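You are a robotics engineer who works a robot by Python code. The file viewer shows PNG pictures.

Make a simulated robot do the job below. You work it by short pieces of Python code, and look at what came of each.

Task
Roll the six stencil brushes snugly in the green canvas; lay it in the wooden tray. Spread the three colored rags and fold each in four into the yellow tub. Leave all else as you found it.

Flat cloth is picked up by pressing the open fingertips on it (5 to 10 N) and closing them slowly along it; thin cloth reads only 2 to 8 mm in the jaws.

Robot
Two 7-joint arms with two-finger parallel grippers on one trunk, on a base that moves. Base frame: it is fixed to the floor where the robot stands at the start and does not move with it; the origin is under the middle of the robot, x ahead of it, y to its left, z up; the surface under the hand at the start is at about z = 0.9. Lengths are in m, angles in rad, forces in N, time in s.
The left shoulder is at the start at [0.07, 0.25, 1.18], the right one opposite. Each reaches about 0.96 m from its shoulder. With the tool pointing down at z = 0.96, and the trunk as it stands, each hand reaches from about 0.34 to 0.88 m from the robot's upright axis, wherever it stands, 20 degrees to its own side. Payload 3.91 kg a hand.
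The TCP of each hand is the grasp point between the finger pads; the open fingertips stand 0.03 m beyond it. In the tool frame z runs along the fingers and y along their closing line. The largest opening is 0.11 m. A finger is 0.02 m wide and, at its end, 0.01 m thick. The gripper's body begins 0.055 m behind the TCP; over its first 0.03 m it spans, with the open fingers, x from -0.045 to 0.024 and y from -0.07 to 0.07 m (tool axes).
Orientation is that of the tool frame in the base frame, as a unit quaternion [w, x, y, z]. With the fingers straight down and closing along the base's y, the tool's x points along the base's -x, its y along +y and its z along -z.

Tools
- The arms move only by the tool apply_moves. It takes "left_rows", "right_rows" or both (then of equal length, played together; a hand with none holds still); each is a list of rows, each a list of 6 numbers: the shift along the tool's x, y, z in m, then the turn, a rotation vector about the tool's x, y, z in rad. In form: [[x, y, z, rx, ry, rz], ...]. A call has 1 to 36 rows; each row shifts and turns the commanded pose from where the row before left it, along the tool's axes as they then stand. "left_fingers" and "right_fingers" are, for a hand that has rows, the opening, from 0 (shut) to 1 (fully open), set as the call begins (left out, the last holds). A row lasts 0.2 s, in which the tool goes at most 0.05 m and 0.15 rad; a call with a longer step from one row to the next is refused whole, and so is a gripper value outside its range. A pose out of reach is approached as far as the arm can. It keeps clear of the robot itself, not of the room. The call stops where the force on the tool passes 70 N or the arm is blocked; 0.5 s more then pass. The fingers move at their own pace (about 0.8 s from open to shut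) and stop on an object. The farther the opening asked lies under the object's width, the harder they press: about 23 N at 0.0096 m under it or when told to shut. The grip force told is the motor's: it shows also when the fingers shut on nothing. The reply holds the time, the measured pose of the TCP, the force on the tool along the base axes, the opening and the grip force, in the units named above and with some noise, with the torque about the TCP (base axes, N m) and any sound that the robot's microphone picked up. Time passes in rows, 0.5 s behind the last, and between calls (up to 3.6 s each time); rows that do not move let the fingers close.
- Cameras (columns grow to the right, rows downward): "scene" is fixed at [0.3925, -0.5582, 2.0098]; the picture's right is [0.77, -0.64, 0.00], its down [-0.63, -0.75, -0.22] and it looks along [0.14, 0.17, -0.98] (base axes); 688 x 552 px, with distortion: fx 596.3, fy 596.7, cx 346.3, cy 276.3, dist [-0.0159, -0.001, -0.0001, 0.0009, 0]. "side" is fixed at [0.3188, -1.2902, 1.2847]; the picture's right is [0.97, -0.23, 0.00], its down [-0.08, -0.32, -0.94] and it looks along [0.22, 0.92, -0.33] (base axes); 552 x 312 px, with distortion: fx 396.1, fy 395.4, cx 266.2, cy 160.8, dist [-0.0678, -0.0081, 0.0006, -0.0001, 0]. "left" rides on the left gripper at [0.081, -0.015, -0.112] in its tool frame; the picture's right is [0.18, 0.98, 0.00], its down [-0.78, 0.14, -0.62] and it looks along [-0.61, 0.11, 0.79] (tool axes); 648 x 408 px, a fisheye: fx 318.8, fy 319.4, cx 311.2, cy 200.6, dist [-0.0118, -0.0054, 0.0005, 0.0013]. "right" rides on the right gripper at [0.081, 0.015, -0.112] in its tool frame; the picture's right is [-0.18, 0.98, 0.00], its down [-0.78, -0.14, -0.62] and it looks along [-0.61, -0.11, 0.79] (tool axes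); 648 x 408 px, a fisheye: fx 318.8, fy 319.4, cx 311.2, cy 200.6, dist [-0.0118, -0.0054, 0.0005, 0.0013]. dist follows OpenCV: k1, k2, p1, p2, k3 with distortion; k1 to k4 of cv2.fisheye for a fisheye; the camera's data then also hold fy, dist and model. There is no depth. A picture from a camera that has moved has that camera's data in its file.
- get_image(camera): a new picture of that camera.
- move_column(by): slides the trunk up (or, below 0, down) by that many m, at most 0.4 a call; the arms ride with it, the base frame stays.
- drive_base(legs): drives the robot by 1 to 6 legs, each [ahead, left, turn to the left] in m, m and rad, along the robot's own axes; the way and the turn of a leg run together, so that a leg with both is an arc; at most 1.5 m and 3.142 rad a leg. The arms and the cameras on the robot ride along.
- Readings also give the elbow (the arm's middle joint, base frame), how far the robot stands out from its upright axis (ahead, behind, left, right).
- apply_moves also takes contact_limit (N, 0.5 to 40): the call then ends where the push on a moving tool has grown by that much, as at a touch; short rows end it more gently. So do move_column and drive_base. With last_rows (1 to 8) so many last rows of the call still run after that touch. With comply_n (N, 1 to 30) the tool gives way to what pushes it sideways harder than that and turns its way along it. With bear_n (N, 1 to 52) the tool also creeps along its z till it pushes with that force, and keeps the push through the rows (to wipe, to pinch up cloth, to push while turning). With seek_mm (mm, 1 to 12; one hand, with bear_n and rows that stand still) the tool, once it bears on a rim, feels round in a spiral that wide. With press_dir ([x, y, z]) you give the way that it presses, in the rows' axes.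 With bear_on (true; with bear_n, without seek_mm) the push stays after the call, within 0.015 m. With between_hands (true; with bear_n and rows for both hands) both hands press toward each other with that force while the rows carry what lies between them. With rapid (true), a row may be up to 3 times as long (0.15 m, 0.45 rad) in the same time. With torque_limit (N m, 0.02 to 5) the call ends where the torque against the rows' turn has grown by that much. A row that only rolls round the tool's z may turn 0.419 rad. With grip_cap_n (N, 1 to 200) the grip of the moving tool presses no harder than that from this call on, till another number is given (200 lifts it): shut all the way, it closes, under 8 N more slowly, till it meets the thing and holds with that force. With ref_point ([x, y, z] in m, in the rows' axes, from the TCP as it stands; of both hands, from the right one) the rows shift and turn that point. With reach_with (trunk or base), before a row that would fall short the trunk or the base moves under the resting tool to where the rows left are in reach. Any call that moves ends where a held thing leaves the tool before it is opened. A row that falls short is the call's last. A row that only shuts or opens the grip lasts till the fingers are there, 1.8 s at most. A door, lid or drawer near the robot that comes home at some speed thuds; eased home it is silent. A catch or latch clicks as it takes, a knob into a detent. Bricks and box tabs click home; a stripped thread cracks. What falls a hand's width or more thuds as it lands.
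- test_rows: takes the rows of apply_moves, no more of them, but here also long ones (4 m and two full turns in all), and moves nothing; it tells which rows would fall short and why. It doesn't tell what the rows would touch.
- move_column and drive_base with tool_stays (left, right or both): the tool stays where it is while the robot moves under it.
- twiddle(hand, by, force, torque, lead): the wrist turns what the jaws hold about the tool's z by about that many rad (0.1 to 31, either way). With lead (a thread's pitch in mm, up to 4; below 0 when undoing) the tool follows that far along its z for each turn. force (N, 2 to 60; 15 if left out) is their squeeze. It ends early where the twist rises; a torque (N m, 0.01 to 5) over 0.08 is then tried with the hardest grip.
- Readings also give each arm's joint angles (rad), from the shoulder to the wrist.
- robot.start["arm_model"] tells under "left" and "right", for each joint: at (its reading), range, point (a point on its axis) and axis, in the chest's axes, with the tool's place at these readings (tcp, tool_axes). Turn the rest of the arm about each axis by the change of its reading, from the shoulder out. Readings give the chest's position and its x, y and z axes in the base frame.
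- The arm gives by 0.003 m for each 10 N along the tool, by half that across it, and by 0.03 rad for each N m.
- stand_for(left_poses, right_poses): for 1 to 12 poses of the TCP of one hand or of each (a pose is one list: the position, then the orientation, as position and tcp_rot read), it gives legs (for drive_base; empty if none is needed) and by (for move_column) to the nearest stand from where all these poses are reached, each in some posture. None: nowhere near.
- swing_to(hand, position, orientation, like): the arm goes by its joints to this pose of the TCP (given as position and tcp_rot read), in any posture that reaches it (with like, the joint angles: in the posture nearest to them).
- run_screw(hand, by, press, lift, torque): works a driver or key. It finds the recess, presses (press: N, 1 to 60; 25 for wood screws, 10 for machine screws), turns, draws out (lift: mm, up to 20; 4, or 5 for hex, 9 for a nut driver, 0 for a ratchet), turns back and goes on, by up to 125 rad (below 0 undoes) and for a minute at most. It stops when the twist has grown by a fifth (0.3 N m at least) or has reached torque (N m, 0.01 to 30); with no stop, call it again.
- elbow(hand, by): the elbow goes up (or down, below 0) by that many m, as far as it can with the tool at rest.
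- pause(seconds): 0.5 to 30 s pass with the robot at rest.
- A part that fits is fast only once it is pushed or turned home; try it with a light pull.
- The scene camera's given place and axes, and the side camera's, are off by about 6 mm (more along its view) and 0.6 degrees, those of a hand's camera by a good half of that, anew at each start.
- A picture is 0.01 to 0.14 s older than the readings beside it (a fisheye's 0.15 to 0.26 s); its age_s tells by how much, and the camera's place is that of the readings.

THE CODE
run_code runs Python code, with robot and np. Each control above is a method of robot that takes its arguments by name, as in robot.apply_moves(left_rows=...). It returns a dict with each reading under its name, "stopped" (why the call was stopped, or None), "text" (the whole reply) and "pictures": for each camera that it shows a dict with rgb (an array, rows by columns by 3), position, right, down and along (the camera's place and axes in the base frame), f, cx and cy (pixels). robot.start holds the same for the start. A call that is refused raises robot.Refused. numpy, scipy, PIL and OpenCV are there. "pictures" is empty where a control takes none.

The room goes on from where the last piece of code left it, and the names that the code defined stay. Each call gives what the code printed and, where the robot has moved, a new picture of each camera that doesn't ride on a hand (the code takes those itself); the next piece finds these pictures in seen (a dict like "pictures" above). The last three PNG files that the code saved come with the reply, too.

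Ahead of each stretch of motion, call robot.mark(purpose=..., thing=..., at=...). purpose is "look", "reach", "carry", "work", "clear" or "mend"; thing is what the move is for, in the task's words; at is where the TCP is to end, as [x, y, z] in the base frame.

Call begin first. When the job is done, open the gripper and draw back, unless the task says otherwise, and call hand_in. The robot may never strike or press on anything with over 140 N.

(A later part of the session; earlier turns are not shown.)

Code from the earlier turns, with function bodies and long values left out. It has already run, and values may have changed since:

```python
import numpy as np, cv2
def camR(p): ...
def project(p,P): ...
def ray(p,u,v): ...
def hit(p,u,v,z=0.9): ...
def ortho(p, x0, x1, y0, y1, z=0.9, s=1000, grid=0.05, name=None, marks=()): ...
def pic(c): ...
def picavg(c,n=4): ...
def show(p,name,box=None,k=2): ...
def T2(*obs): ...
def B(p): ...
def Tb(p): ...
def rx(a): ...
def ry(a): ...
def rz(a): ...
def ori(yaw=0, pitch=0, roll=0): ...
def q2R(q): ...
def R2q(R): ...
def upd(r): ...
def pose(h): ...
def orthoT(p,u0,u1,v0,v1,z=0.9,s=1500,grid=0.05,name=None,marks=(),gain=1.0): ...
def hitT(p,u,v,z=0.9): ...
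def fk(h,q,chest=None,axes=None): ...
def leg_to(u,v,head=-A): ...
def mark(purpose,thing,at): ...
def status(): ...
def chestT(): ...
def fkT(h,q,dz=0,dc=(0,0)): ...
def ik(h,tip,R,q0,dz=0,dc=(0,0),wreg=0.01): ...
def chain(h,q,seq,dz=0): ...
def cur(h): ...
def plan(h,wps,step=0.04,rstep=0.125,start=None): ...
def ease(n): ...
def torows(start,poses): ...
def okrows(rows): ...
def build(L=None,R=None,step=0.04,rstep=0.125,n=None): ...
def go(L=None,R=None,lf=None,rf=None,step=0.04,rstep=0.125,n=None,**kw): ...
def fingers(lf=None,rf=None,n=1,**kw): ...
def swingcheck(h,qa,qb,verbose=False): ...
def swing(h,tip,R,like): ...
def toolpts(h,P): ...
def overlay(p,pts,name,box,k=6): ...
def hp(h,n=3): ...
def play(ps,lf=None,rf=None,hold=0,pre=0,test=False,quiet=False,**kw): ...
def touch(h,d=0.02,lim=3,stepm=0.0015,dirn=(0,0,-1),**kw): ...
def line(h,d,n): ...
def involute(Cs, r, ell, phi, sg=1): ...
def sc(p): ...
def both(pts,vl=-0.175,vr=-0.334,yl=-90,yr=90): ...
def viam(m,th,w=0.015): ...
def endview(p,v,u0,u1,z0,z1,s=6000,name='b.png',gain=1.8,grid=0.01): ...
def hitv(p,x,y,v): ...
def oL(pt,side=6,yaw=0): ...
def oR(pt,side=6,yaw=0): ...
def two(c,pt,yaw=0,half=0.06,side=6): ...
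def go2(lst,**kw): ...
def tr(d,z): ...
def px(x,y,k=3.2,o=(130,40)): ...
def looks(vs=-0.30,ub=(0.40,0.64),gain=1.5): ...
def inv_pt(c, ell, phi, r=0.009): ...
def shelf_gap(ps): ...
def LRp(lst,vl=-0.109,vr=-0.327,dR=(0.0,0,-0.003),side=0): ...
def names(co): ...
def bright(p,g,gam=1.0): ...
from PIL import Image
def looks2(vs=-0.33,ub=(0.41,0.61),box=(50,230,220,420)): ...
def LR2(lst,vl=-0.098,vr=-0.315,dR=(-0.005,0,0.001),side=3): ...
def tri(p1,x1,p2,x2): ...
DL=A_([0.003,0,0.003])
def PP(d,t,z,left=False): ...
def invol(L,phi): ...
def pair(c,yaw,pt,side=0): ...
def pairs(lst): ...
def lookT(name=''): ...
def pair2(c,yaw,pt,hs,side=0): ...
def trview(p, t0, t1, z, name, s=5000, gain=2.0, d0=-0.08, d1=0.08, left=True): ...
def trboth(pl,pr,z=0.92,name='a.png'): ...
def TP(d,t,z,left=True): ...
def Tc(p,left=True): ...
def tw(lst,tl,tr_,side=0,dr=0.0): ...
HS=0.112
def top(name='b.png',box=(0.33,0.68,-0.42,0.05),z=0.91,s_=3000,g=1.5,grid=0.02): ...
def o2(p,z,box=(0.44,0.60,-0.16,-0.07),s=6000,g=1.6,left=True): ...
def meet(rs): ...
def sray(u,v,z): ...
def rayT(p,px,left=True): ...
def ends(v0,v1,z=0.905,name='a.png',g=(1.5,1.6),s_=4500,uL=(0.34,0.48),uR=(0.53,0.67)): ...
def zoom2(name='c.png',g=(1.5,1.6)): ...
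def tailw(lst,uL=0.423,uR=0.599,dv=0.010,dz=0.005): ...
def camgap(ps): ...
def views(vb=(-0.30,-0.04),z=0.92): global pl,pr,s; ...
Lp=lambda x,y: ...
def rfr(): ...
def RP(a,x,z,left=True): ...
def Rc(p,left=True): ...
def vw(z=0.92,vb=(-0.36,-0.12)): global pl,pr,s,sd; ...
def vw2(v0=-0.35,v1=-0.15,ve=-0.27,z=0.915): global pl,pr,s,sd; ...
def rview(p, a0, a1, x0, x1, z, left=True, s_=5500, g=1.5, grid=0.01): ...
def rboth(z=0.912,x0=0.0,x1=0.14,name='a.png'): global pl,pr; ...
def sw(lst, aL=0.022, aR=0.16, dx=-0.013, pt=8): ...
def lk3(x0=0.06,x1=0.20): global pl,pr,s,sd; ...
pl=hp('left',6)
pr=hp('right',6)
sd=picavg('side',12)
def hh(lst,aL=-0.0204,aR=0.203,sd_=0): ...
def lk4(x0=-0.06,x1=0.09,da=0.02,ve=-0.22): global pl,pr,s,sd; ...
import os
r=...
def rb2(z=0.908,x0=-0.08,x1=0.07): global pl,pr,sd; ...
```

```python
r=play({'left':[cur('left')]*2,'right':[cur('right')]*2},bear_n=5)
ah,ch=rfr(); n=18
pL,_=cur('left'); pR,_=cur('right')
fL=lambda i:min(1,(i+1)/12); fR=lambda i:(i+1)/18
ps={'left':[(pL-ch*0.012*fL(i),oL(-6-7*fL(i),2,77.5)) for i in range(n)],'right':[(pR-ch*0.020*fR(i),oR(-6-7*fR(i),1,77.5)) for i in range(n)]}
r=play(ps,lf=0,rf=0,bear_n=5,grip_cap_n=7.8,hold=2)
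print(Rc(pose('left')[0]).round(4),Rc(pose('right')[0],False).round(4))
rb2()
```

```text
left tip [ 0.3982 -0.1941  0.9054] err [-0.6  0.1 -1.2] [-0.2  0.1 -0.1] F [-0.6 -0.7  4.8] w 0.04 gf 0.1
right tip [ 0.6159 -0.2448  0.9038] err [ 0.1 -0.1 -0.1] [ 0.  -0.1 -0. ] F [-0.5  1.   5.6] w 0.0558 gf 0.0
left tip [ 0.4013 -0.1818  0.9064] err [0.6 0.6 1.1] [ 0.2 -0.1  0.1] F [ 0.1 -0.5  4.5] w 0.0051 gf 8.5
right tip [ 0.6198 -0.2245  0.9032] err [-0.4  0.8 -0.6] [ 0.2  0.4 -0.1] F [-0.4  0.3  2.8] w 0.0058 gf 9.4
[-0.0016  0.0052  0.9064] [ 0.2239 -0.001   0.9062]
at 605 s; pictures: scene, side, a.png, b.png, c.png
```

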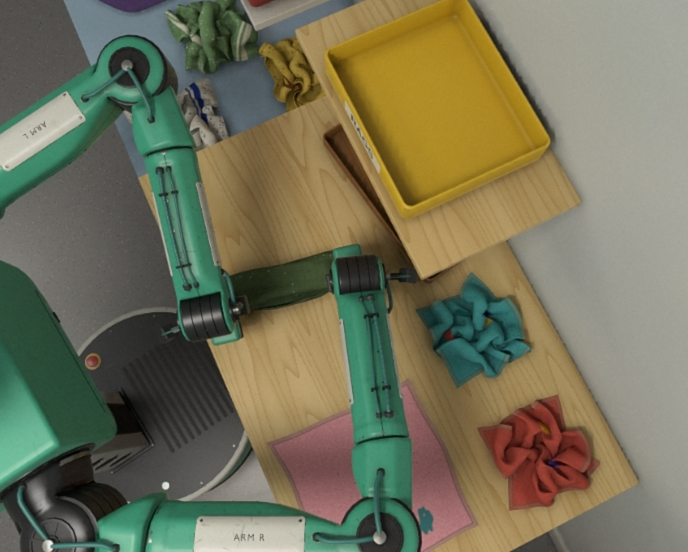

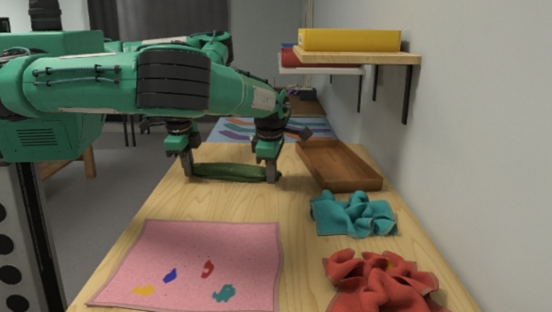

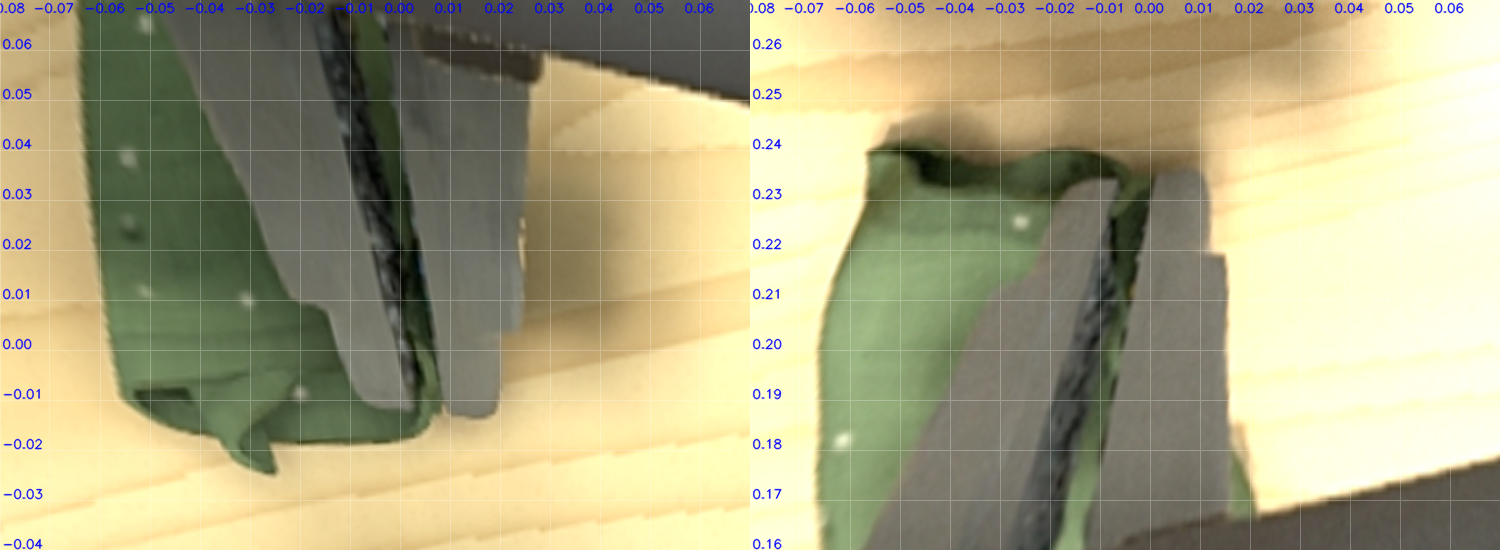

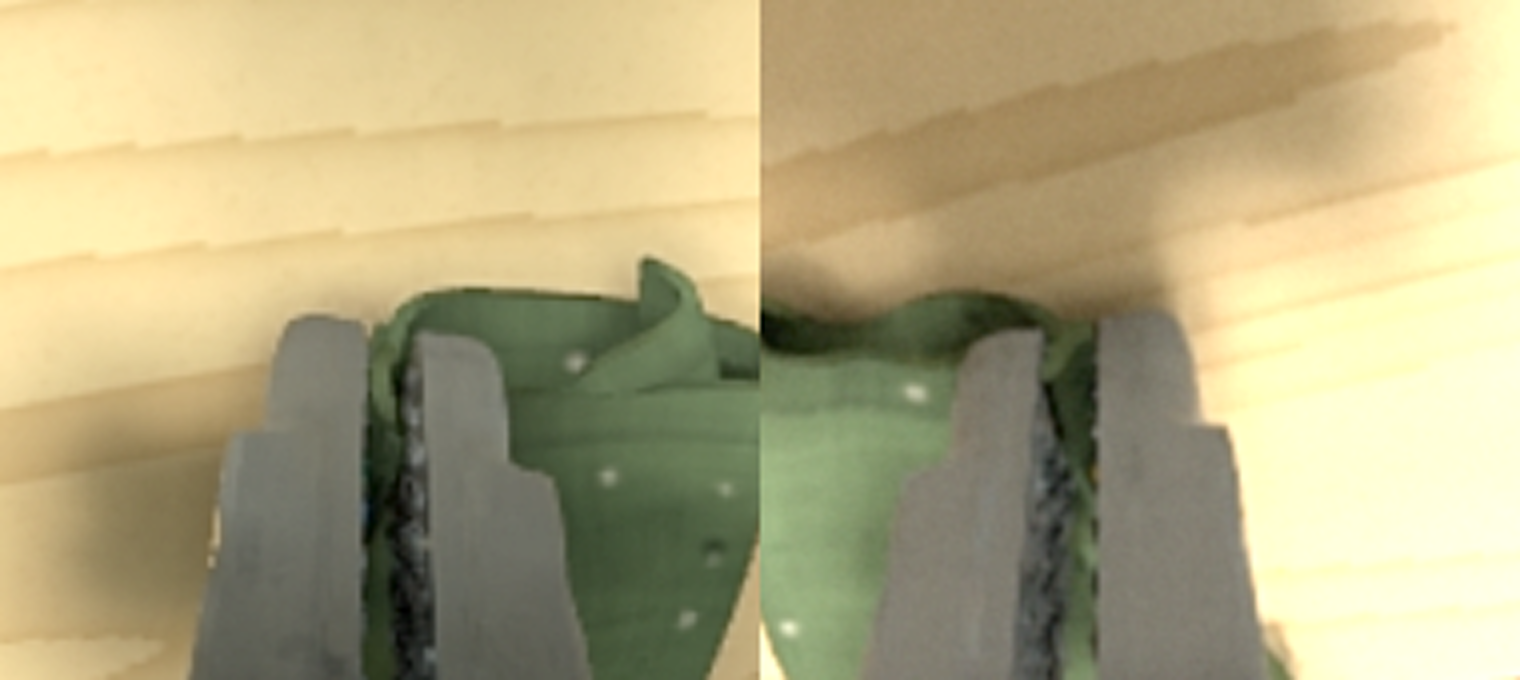

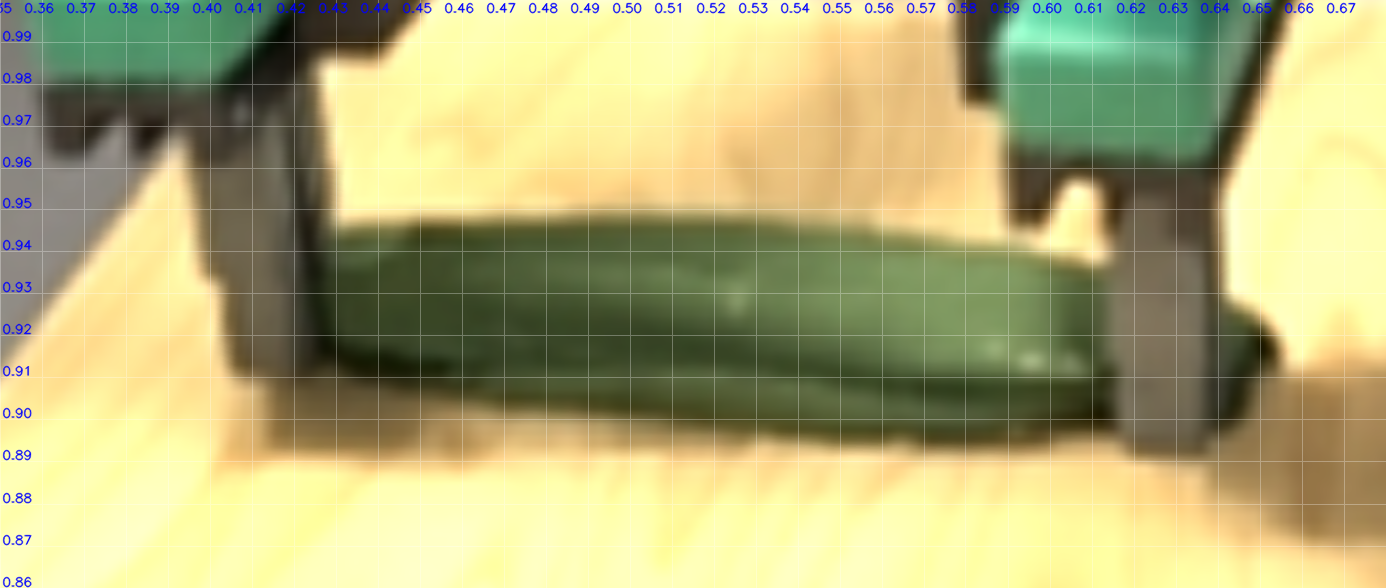

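```python
mark('carry','green canvas roll: to the wooden tray',tr(0.04,0.93))
r=fingers(0,0,n=1,grip_cap_n=200)
r=go(L=[(RP(-0.0016,0.004,0.928),oL(-10,1,77.5)),(RP(-0.0016,-0.006,0.950),oL(-10,0,77.5)),(RP(-0.0016,-0.018,0.978),oL(-10,0,77.5))],
     R=[(RP(0.2239,-0.002,0.928,False),oR(-10,1,77.5)),(RP(0.2239,-0.010,0.950,False),oR(-10,0,77.5)),(RP(0.2239,-0.018,0.978,False),oR(-10,0,77.5))],step=0.009)
pl=hp('left',6);pr=hp('right',6)
Image.fromarray(cv2.resize(np.hstack([bright(pl,1.5,0.75)['rgb'][20:260,170:450],bright(pr,1.6,0.75)['rgb'][20:260,180:460]]),None,fx=2.7,fy=2.7,interpolation=cv2.INTER_CUBIC)).save('a.png')
s=picavg('scene',12); Image.fromarray(rview(sc(s),-0.04,0.27,-0.1,0.08,0.95,s_=3200,grid=0.02)).save('b.png')
sd=picavg('side',12); endview(sd,-0.19,0.35,0.68,0.88,1.02,s=4200,name='c.png',gain=2.0)
print(HS)
```

```text
left tip [ 0.4013 -0.1815  0.9065] err [-0.   0.3  0. ] [ 0.3 -0.2 -0.4] F [ 1.  -0.3  5.7] w 0.0045 gf 23.0
right tip [ 0.62   -0.2246  0.9032] err [ 0.2 -0.1  0. ] [0.2 0.  0. ] F [-0.6  0.7  3.2] w 0.005 gf 22.6
left tip [ 0.4066 -0.1589  0.9753] err [ 0.3  0.2 -2.7] [-0.1  0.4  0.1] F [ 0.2 -0.5 -0.3] w 0.0045 gf 23.7
right tip [ 0.623  -0.2077  0.9737] err [-0.5  0.2 -1.3] [-0.3 -0.1  0.1] F [ 0.   0.6 -0.2] w 0.0048 gf 22.9
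0.112
at 610 s; pictures: scene, side, a.png, b.png, c.png
```

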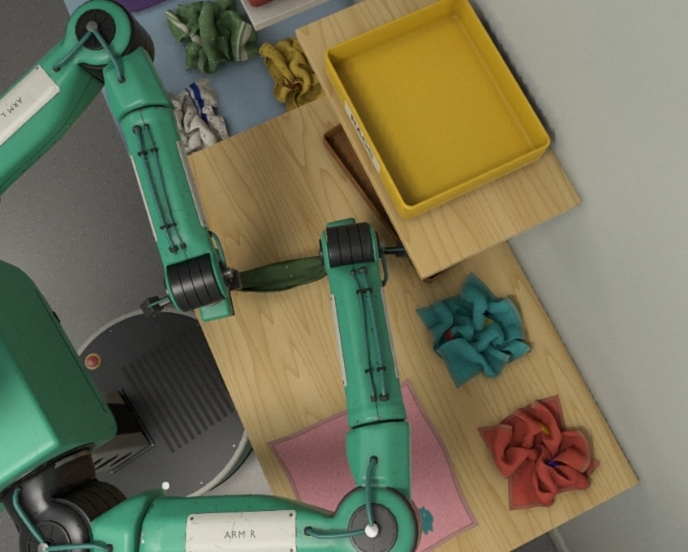

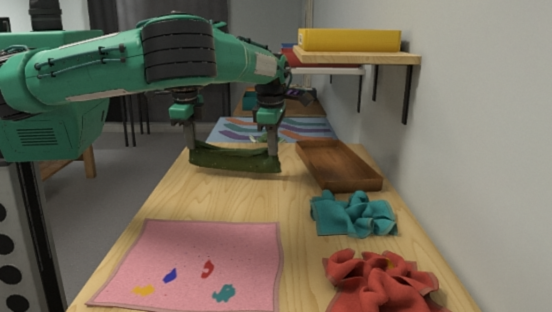

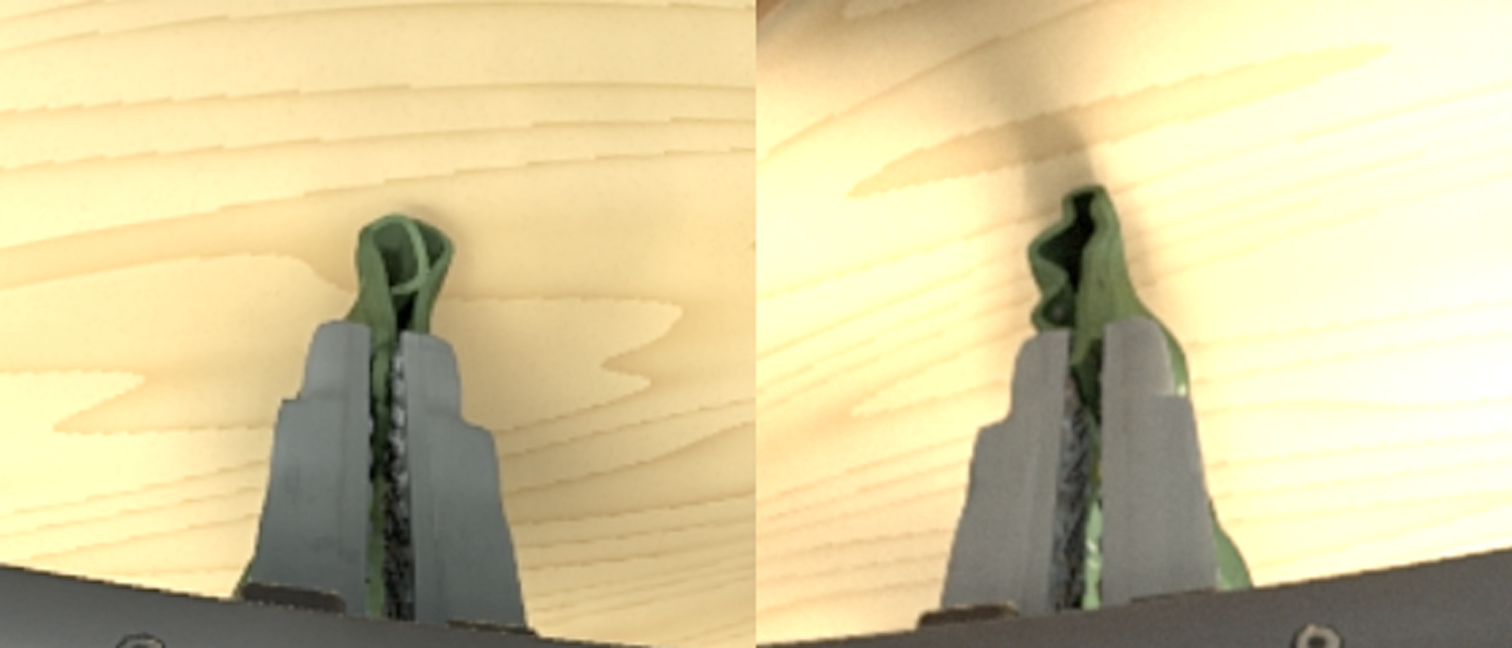

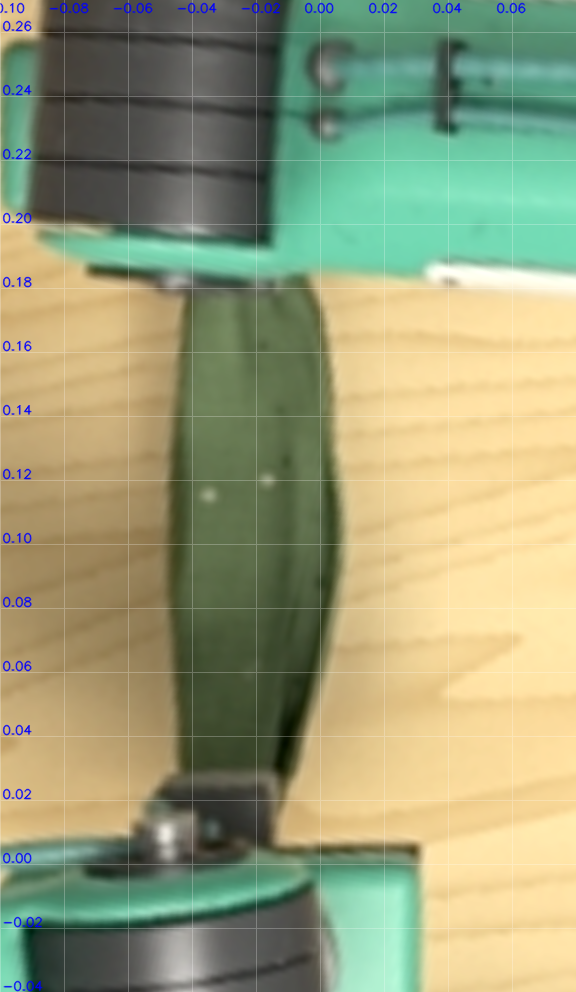

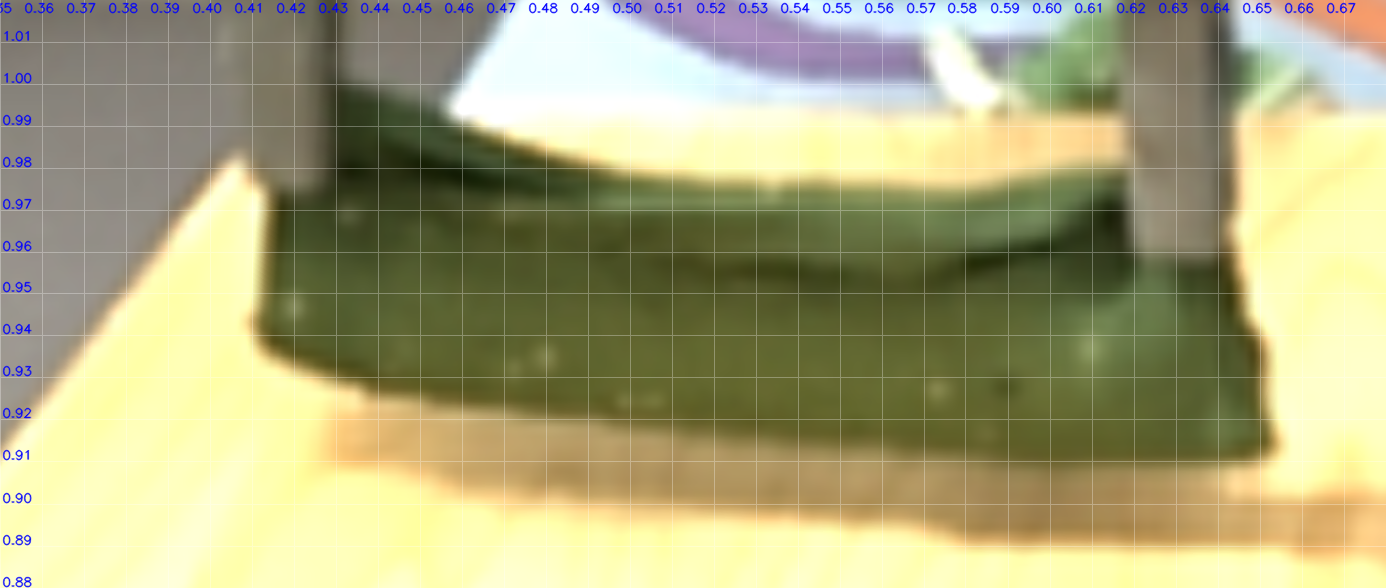

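```python
HS=0.1125
path=pairs([((0.520,-0.176,0.984),68,-16),((0.545,-0.160,0.994),50,-25),((0.60,-0.145,1.008),27,-37),(tr(-0.135,1.015),13,-46),(tr(-0.06,1.010),9,-49),(tr(-0.028,1.000),9,-48),(tr(-0.018,0.978),9,-43)])
rows,ps=build(path['L'],path['R'],0.022,0.10)
print(len(ps['left']),'cam',camgap(ps['right']).min(),'shelf',shelf_gap(ps['right']).min(),shelf_gap(ps['left']).min())
d=[np.linalg.norm(a[0]-b[0]-DL) for a,b in zip(ps['left'],ps['right'])]; print(np.round([min(d),max(d)],4))
r=go(**path,step=0.022,rstep=0.10,test=True)
```

```text
22 cam 0.094 shelf 0.076 0.1
[0.2208 0.2258]
every row is in reach
at 614 s; pictures: scene, side
```

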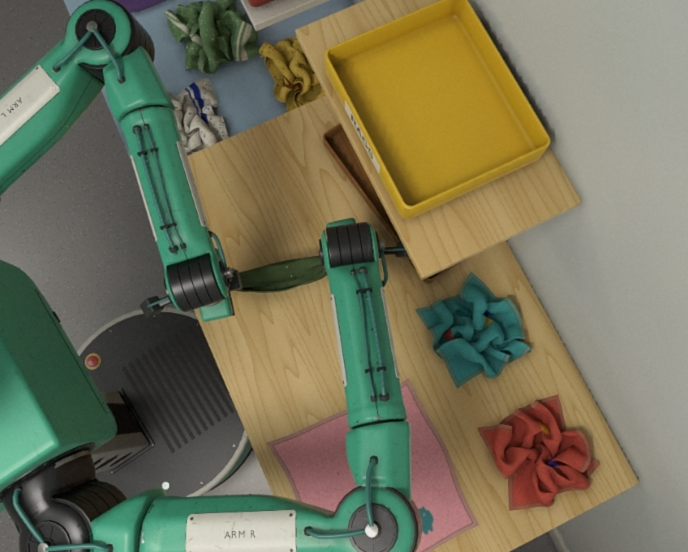

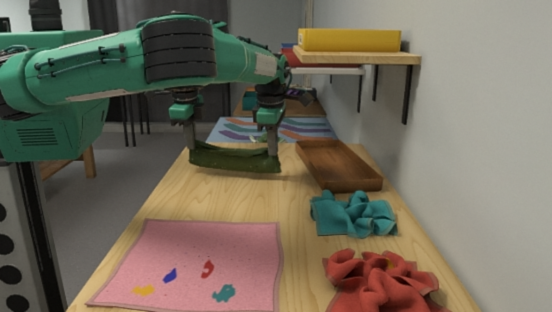

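```python
r=go(**path,step=0.022,rstep=0.10)
print(Tc(pose('left')[0]).round(4),Tc(pose('right')[0],False).round(4))
pl,pr,sd=lookT()
trboth(pl,pr,0.937,'b.png')
```

```text
left tip [ 0.7603 -0.0043  0.9783] err [0.2 0.4 0.3] [-0.2 -0.2  0.4] F [-0.4 -0.4 -0.4] w 0.0042 gf 22.5
right tip [ 0.7939 -0.2272  0.9753] err [ 1.6 -0.2  0.3] [ 0.1 -0.4  0.1] F [ 0.4 -0.3 -0.9] w 0.0046 gf 22.7
[-0.0177  0.1129  0.9783] [-0.0165 -0.113   0.9783]
at 621 s; pictures: scene, side, a.png, c.png, b.png
```

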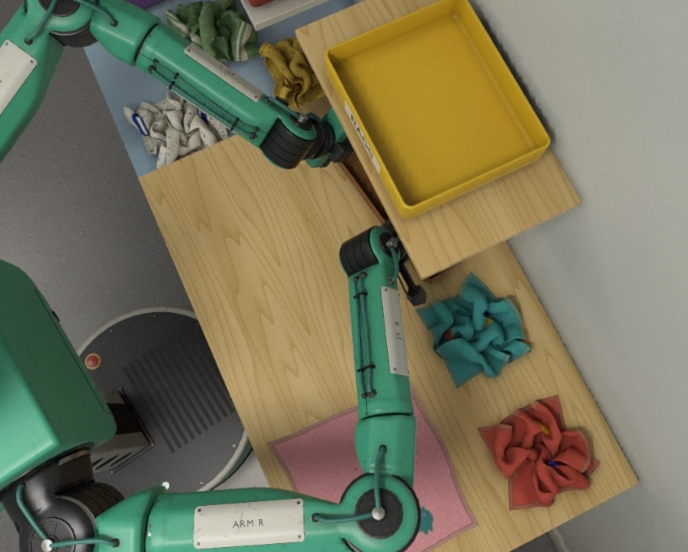

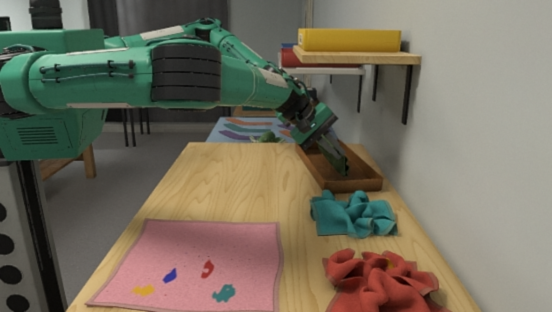

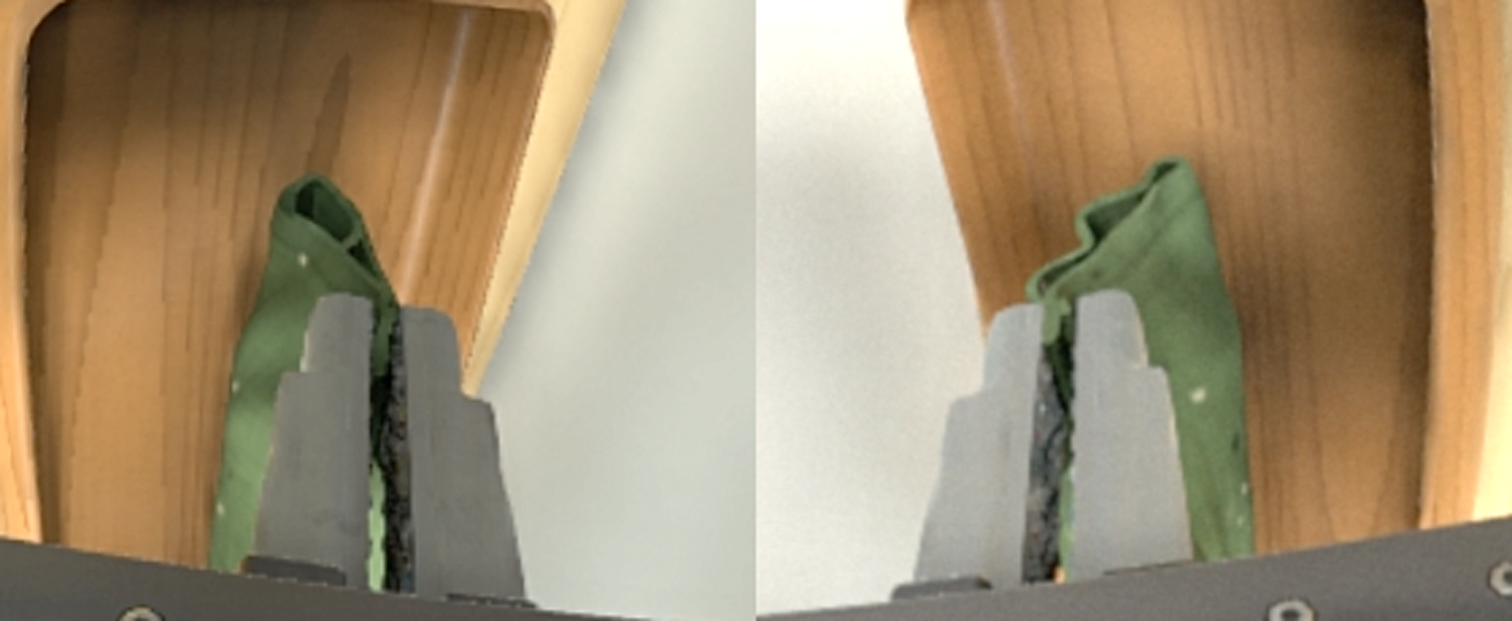

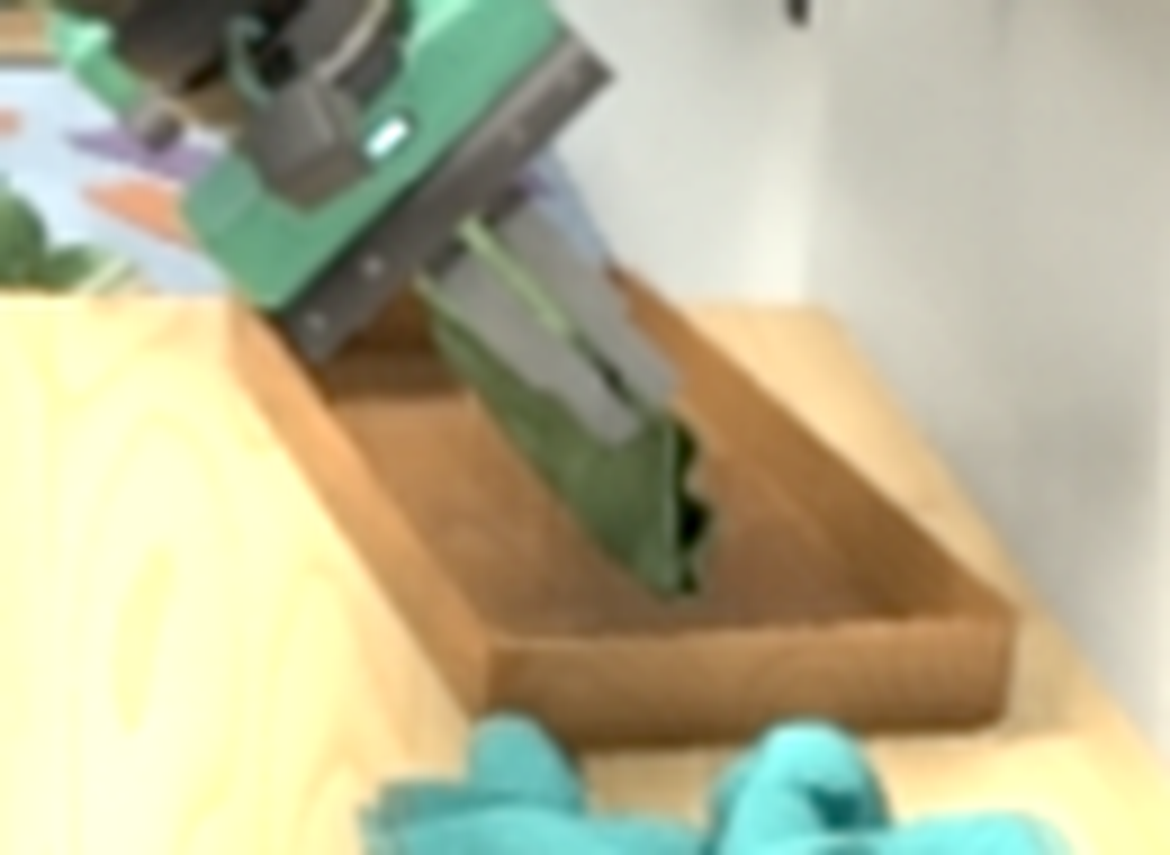

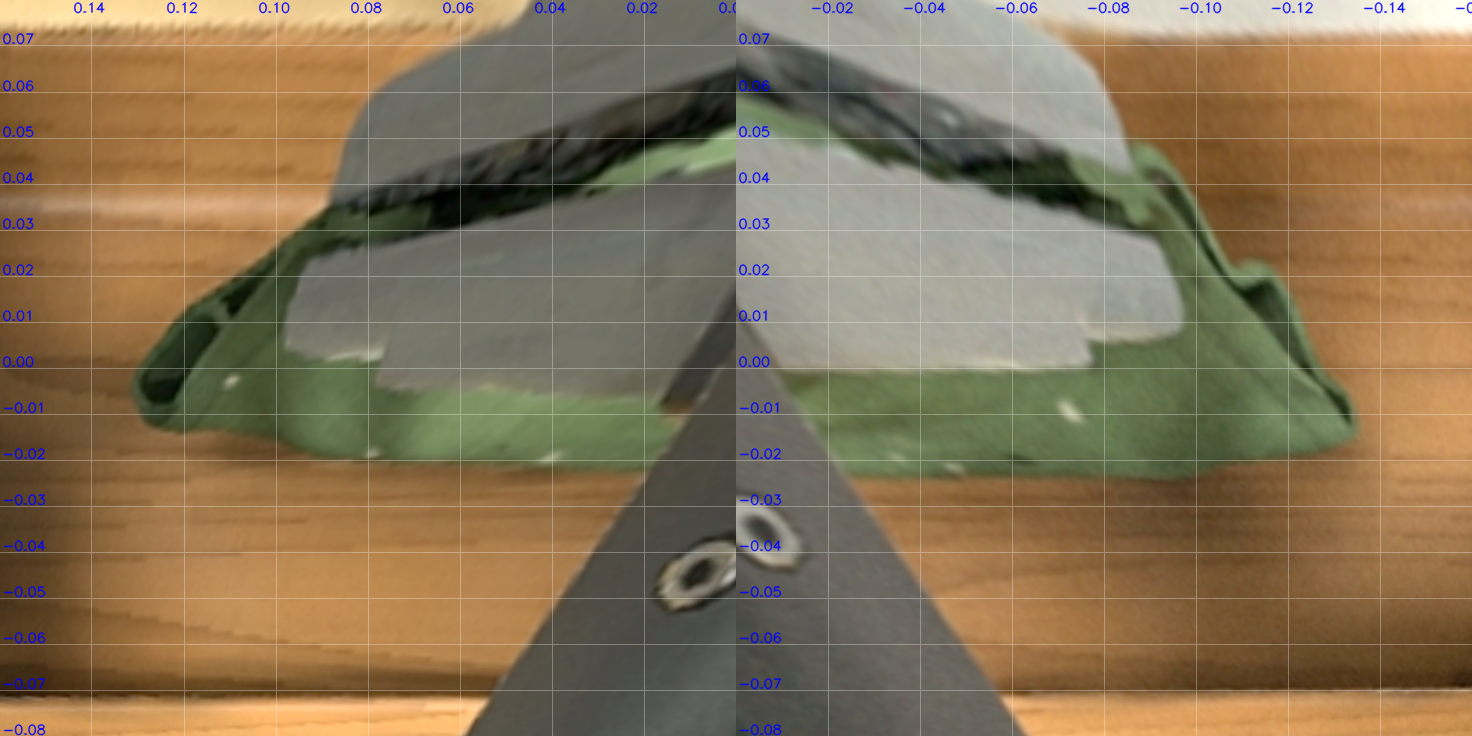

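```python
path=pairs([(tr(-0.009,0.965),9,-40),(tr(0.011,0.951),9,-36),(tr(0.027,0.941),9,-32),(tr(0.033,0.937),9,-30)])
rows,ps=build(path['L'],path['R'],0.008,0.05)
print(len(ps['left']),'shelf',shelf_gap(ps['right']).min(),shelf_gap(ps['left']).min())
r=go(**path,step=0.008,rstep=0.05)
print(Tc(pose('left')[0]).round(4),Tc(pose('right')[0],False).round(4))
pl,pr,sd=lookT()
trboth(pl,pr,0.925,'b.png')
```

```text
9 shelf 0.08 0.079
left tip [0.8098 0.0036 0.9365] err [-0.7  0.3 -0.5] [ 0.3  0.1 -0.2] F [-0.5 -0.5  0.7] w 0.0042 gf 22.6
right tip [ 0.8425 -0.2189  0.9349] err [-0.1  0.   0.9] [-0.1  0.3  0.1] F [ 0.  -0.4  0.6] w 0.0046 gf 23.4
[0.0324 0.1129 0.9365] [ 0.0329 -0.1125  0.9379]
at 623 s; pictures: scene, side, a.png, c.png, b.png
```

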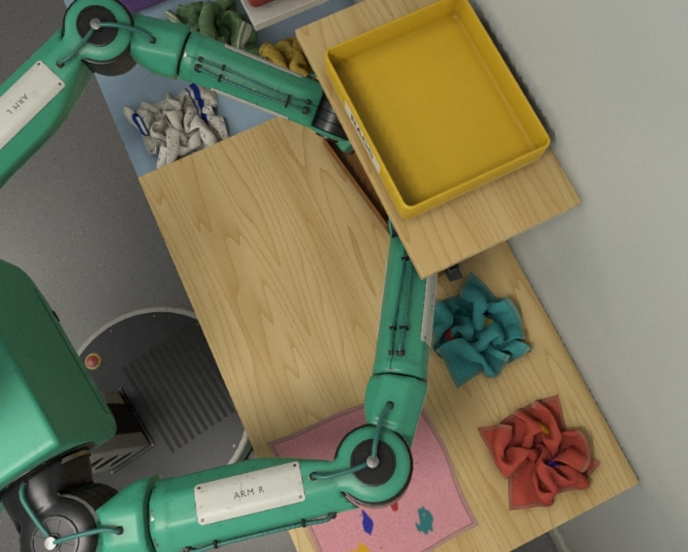

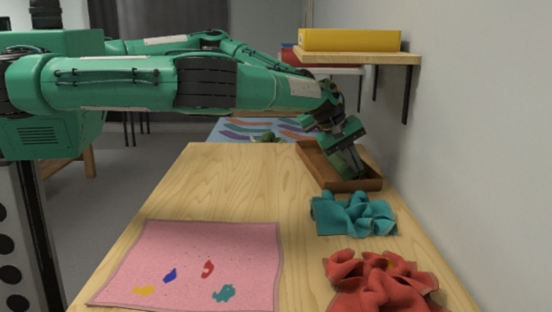

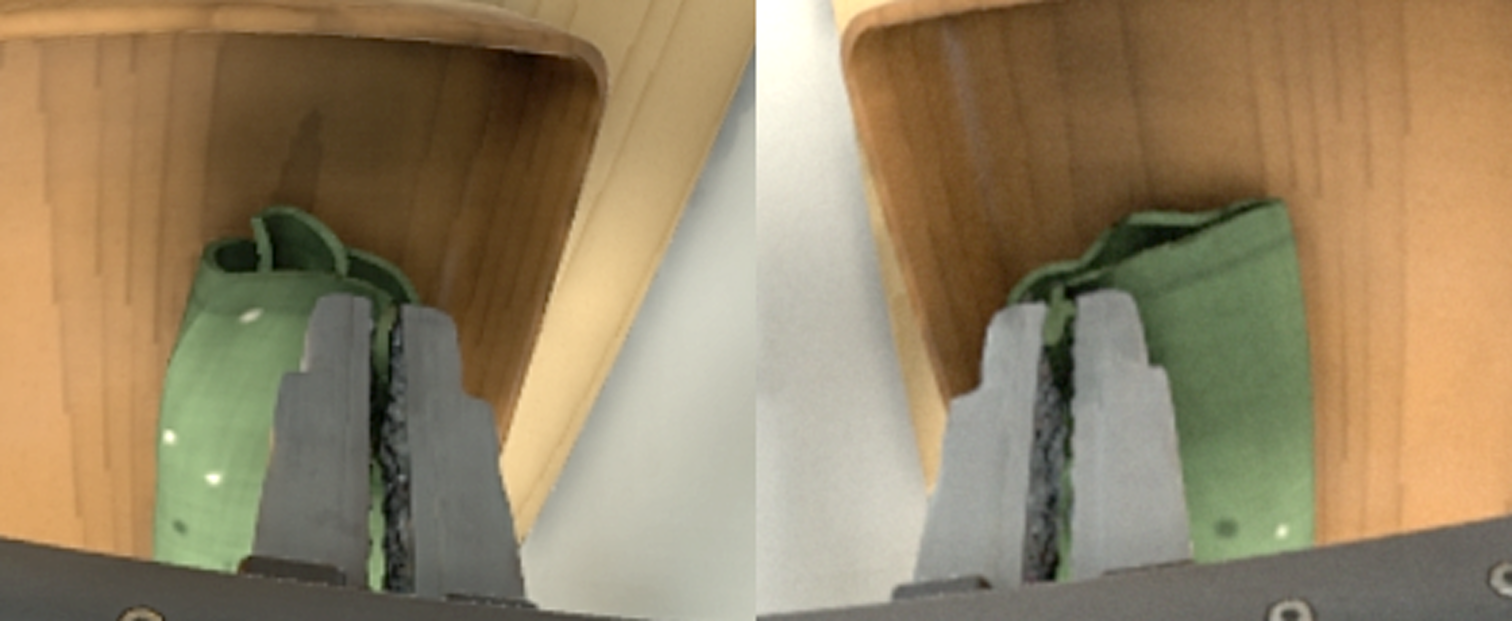

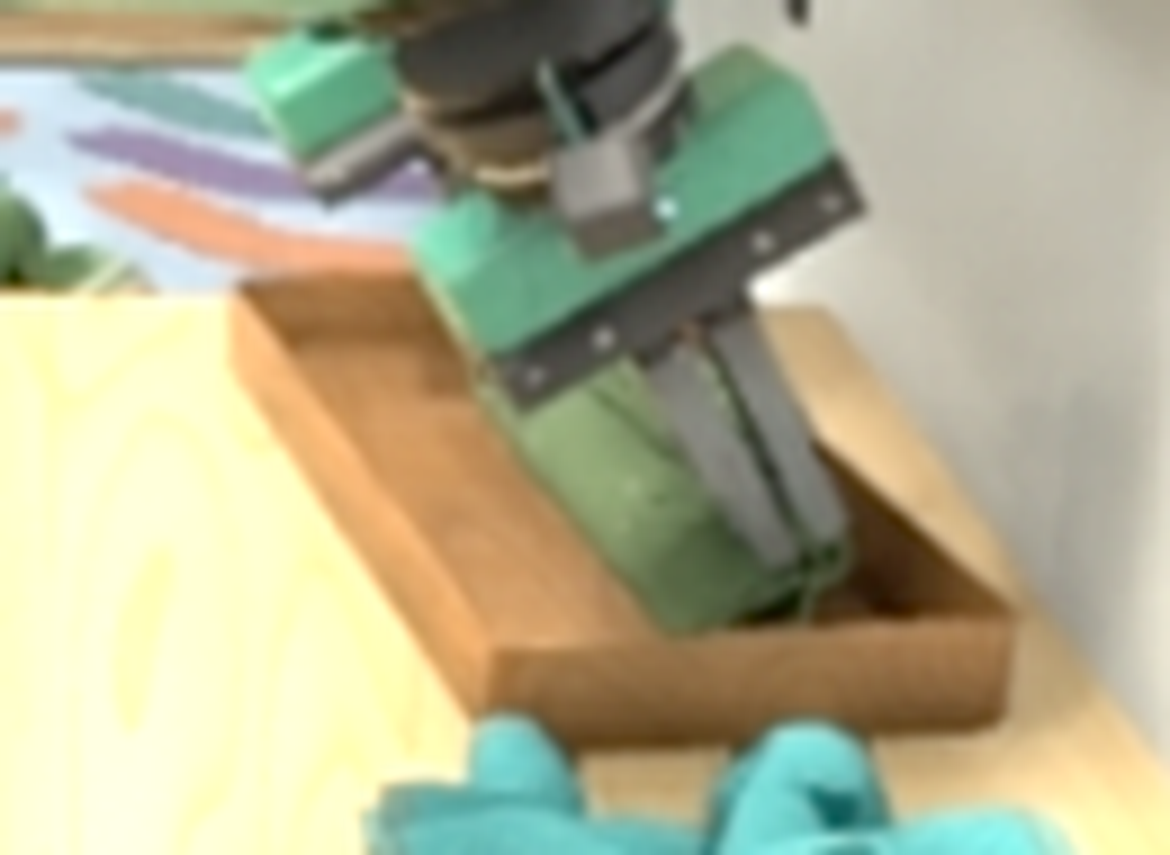

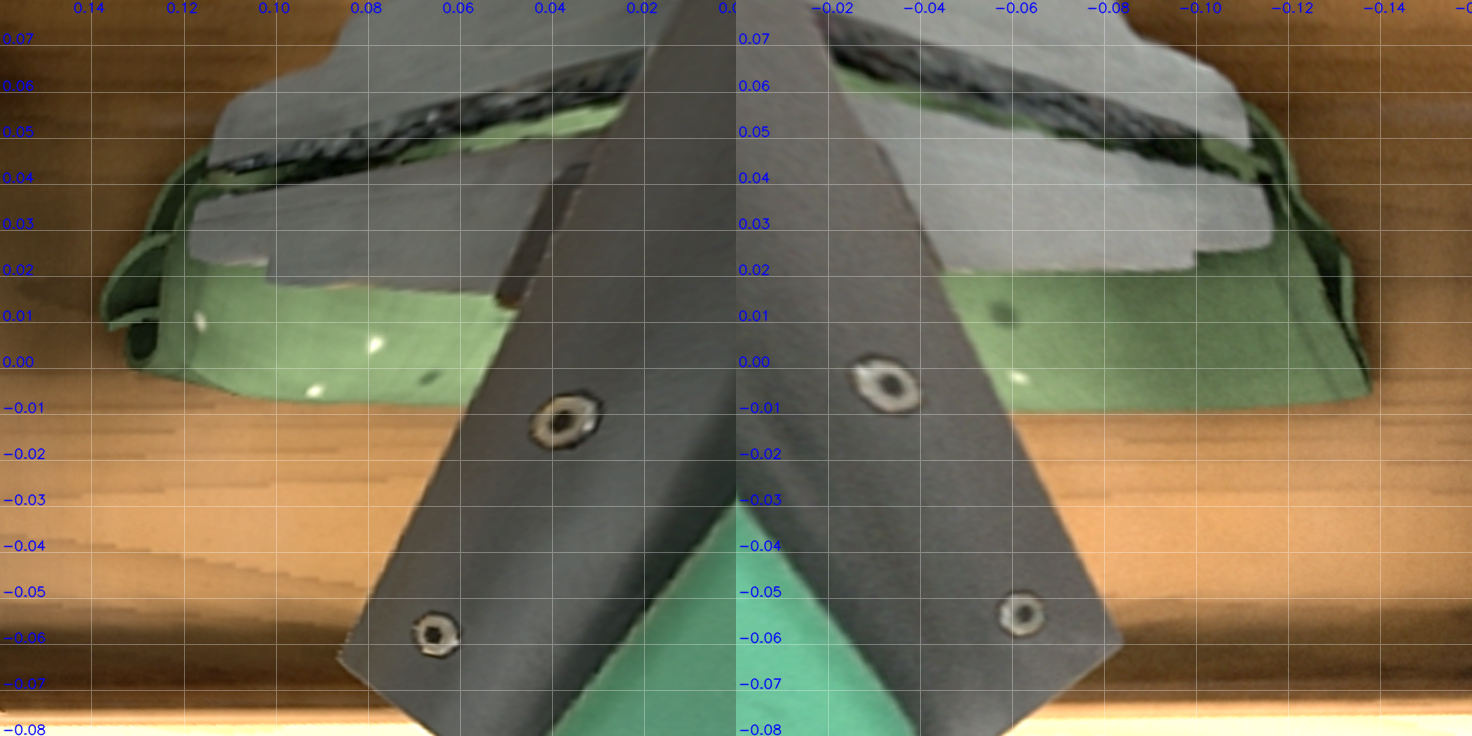

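```python
r=go(**pairs([(tr(0.040,0.9365),9,-31)]),step=0.004,rstep=0.05)
mark('clear','green canvas roll: let go',tr(-0.02,1.0))
r=fingers(0.015,0.015,n=2)
path=pairs([(tr(0.026,0.958),9,-37),(tr(0.002,0.980),9,-45),(tr(-0.03,0.998),9,-48)])
rows,ps=build(path['L'],path['R'],0.014,0.08)
print(len(ps['left']),'shelf',shelf_gap(ps['right']).min(),shelf_gap(ps['left']).min())
r=go(**path,step=0.014,rstep=0.08)
pl,pr,sd=lookT()
trboth(pl,pr,0.93,'b.png')
```

```text
left tip [0.8173 0.0039 0.9362] err [-0.1 -0.4 -0.3] [ 0.   0.1 -0.2] F [-0.5 -0.5  0.7] w 0.0042 gf 22.6
right tip [ 0.8494 -0.2178  0.9329] err [-0.2  0.1 -0.6] [ 0.   0.3 -0.2] F [ 0.1 -0.2  0.2] w 0.0046 gf 23.0
left tip [0.8176 0.0042 0.9362] err [0.3 0.3 0. ] [0. 0. 0.] F [-0.4 -0.1  0.4] w 0.0152 gf 0.0
right tip [ 0.8492 -0.2183  0.9327] err [-0.2 -0.6 -0.2] [-0.2 -0.5  0. ] F [ 0.1 -0.2  0.1] w 0.0147 gf 0.0
8 shelf 0.075 0.075
left tip [ 0.7481 -0.0065  0.998 ] err [-0.1  0.1  0. ] [-0.1  0.   0.2] F [-0.3  0.   0.5] w 0.015 gf 0.1
right tip [ 0.7805 -0.2286  0.995 ] err [-0.   0.2 -0. ] [0.2 0.2 0. ] F [ 0.9 -0.4 -0.3] w 0.0147 gf 0.1
at 631 s; pictures: scene, side, a.png, c.png, b.png
```

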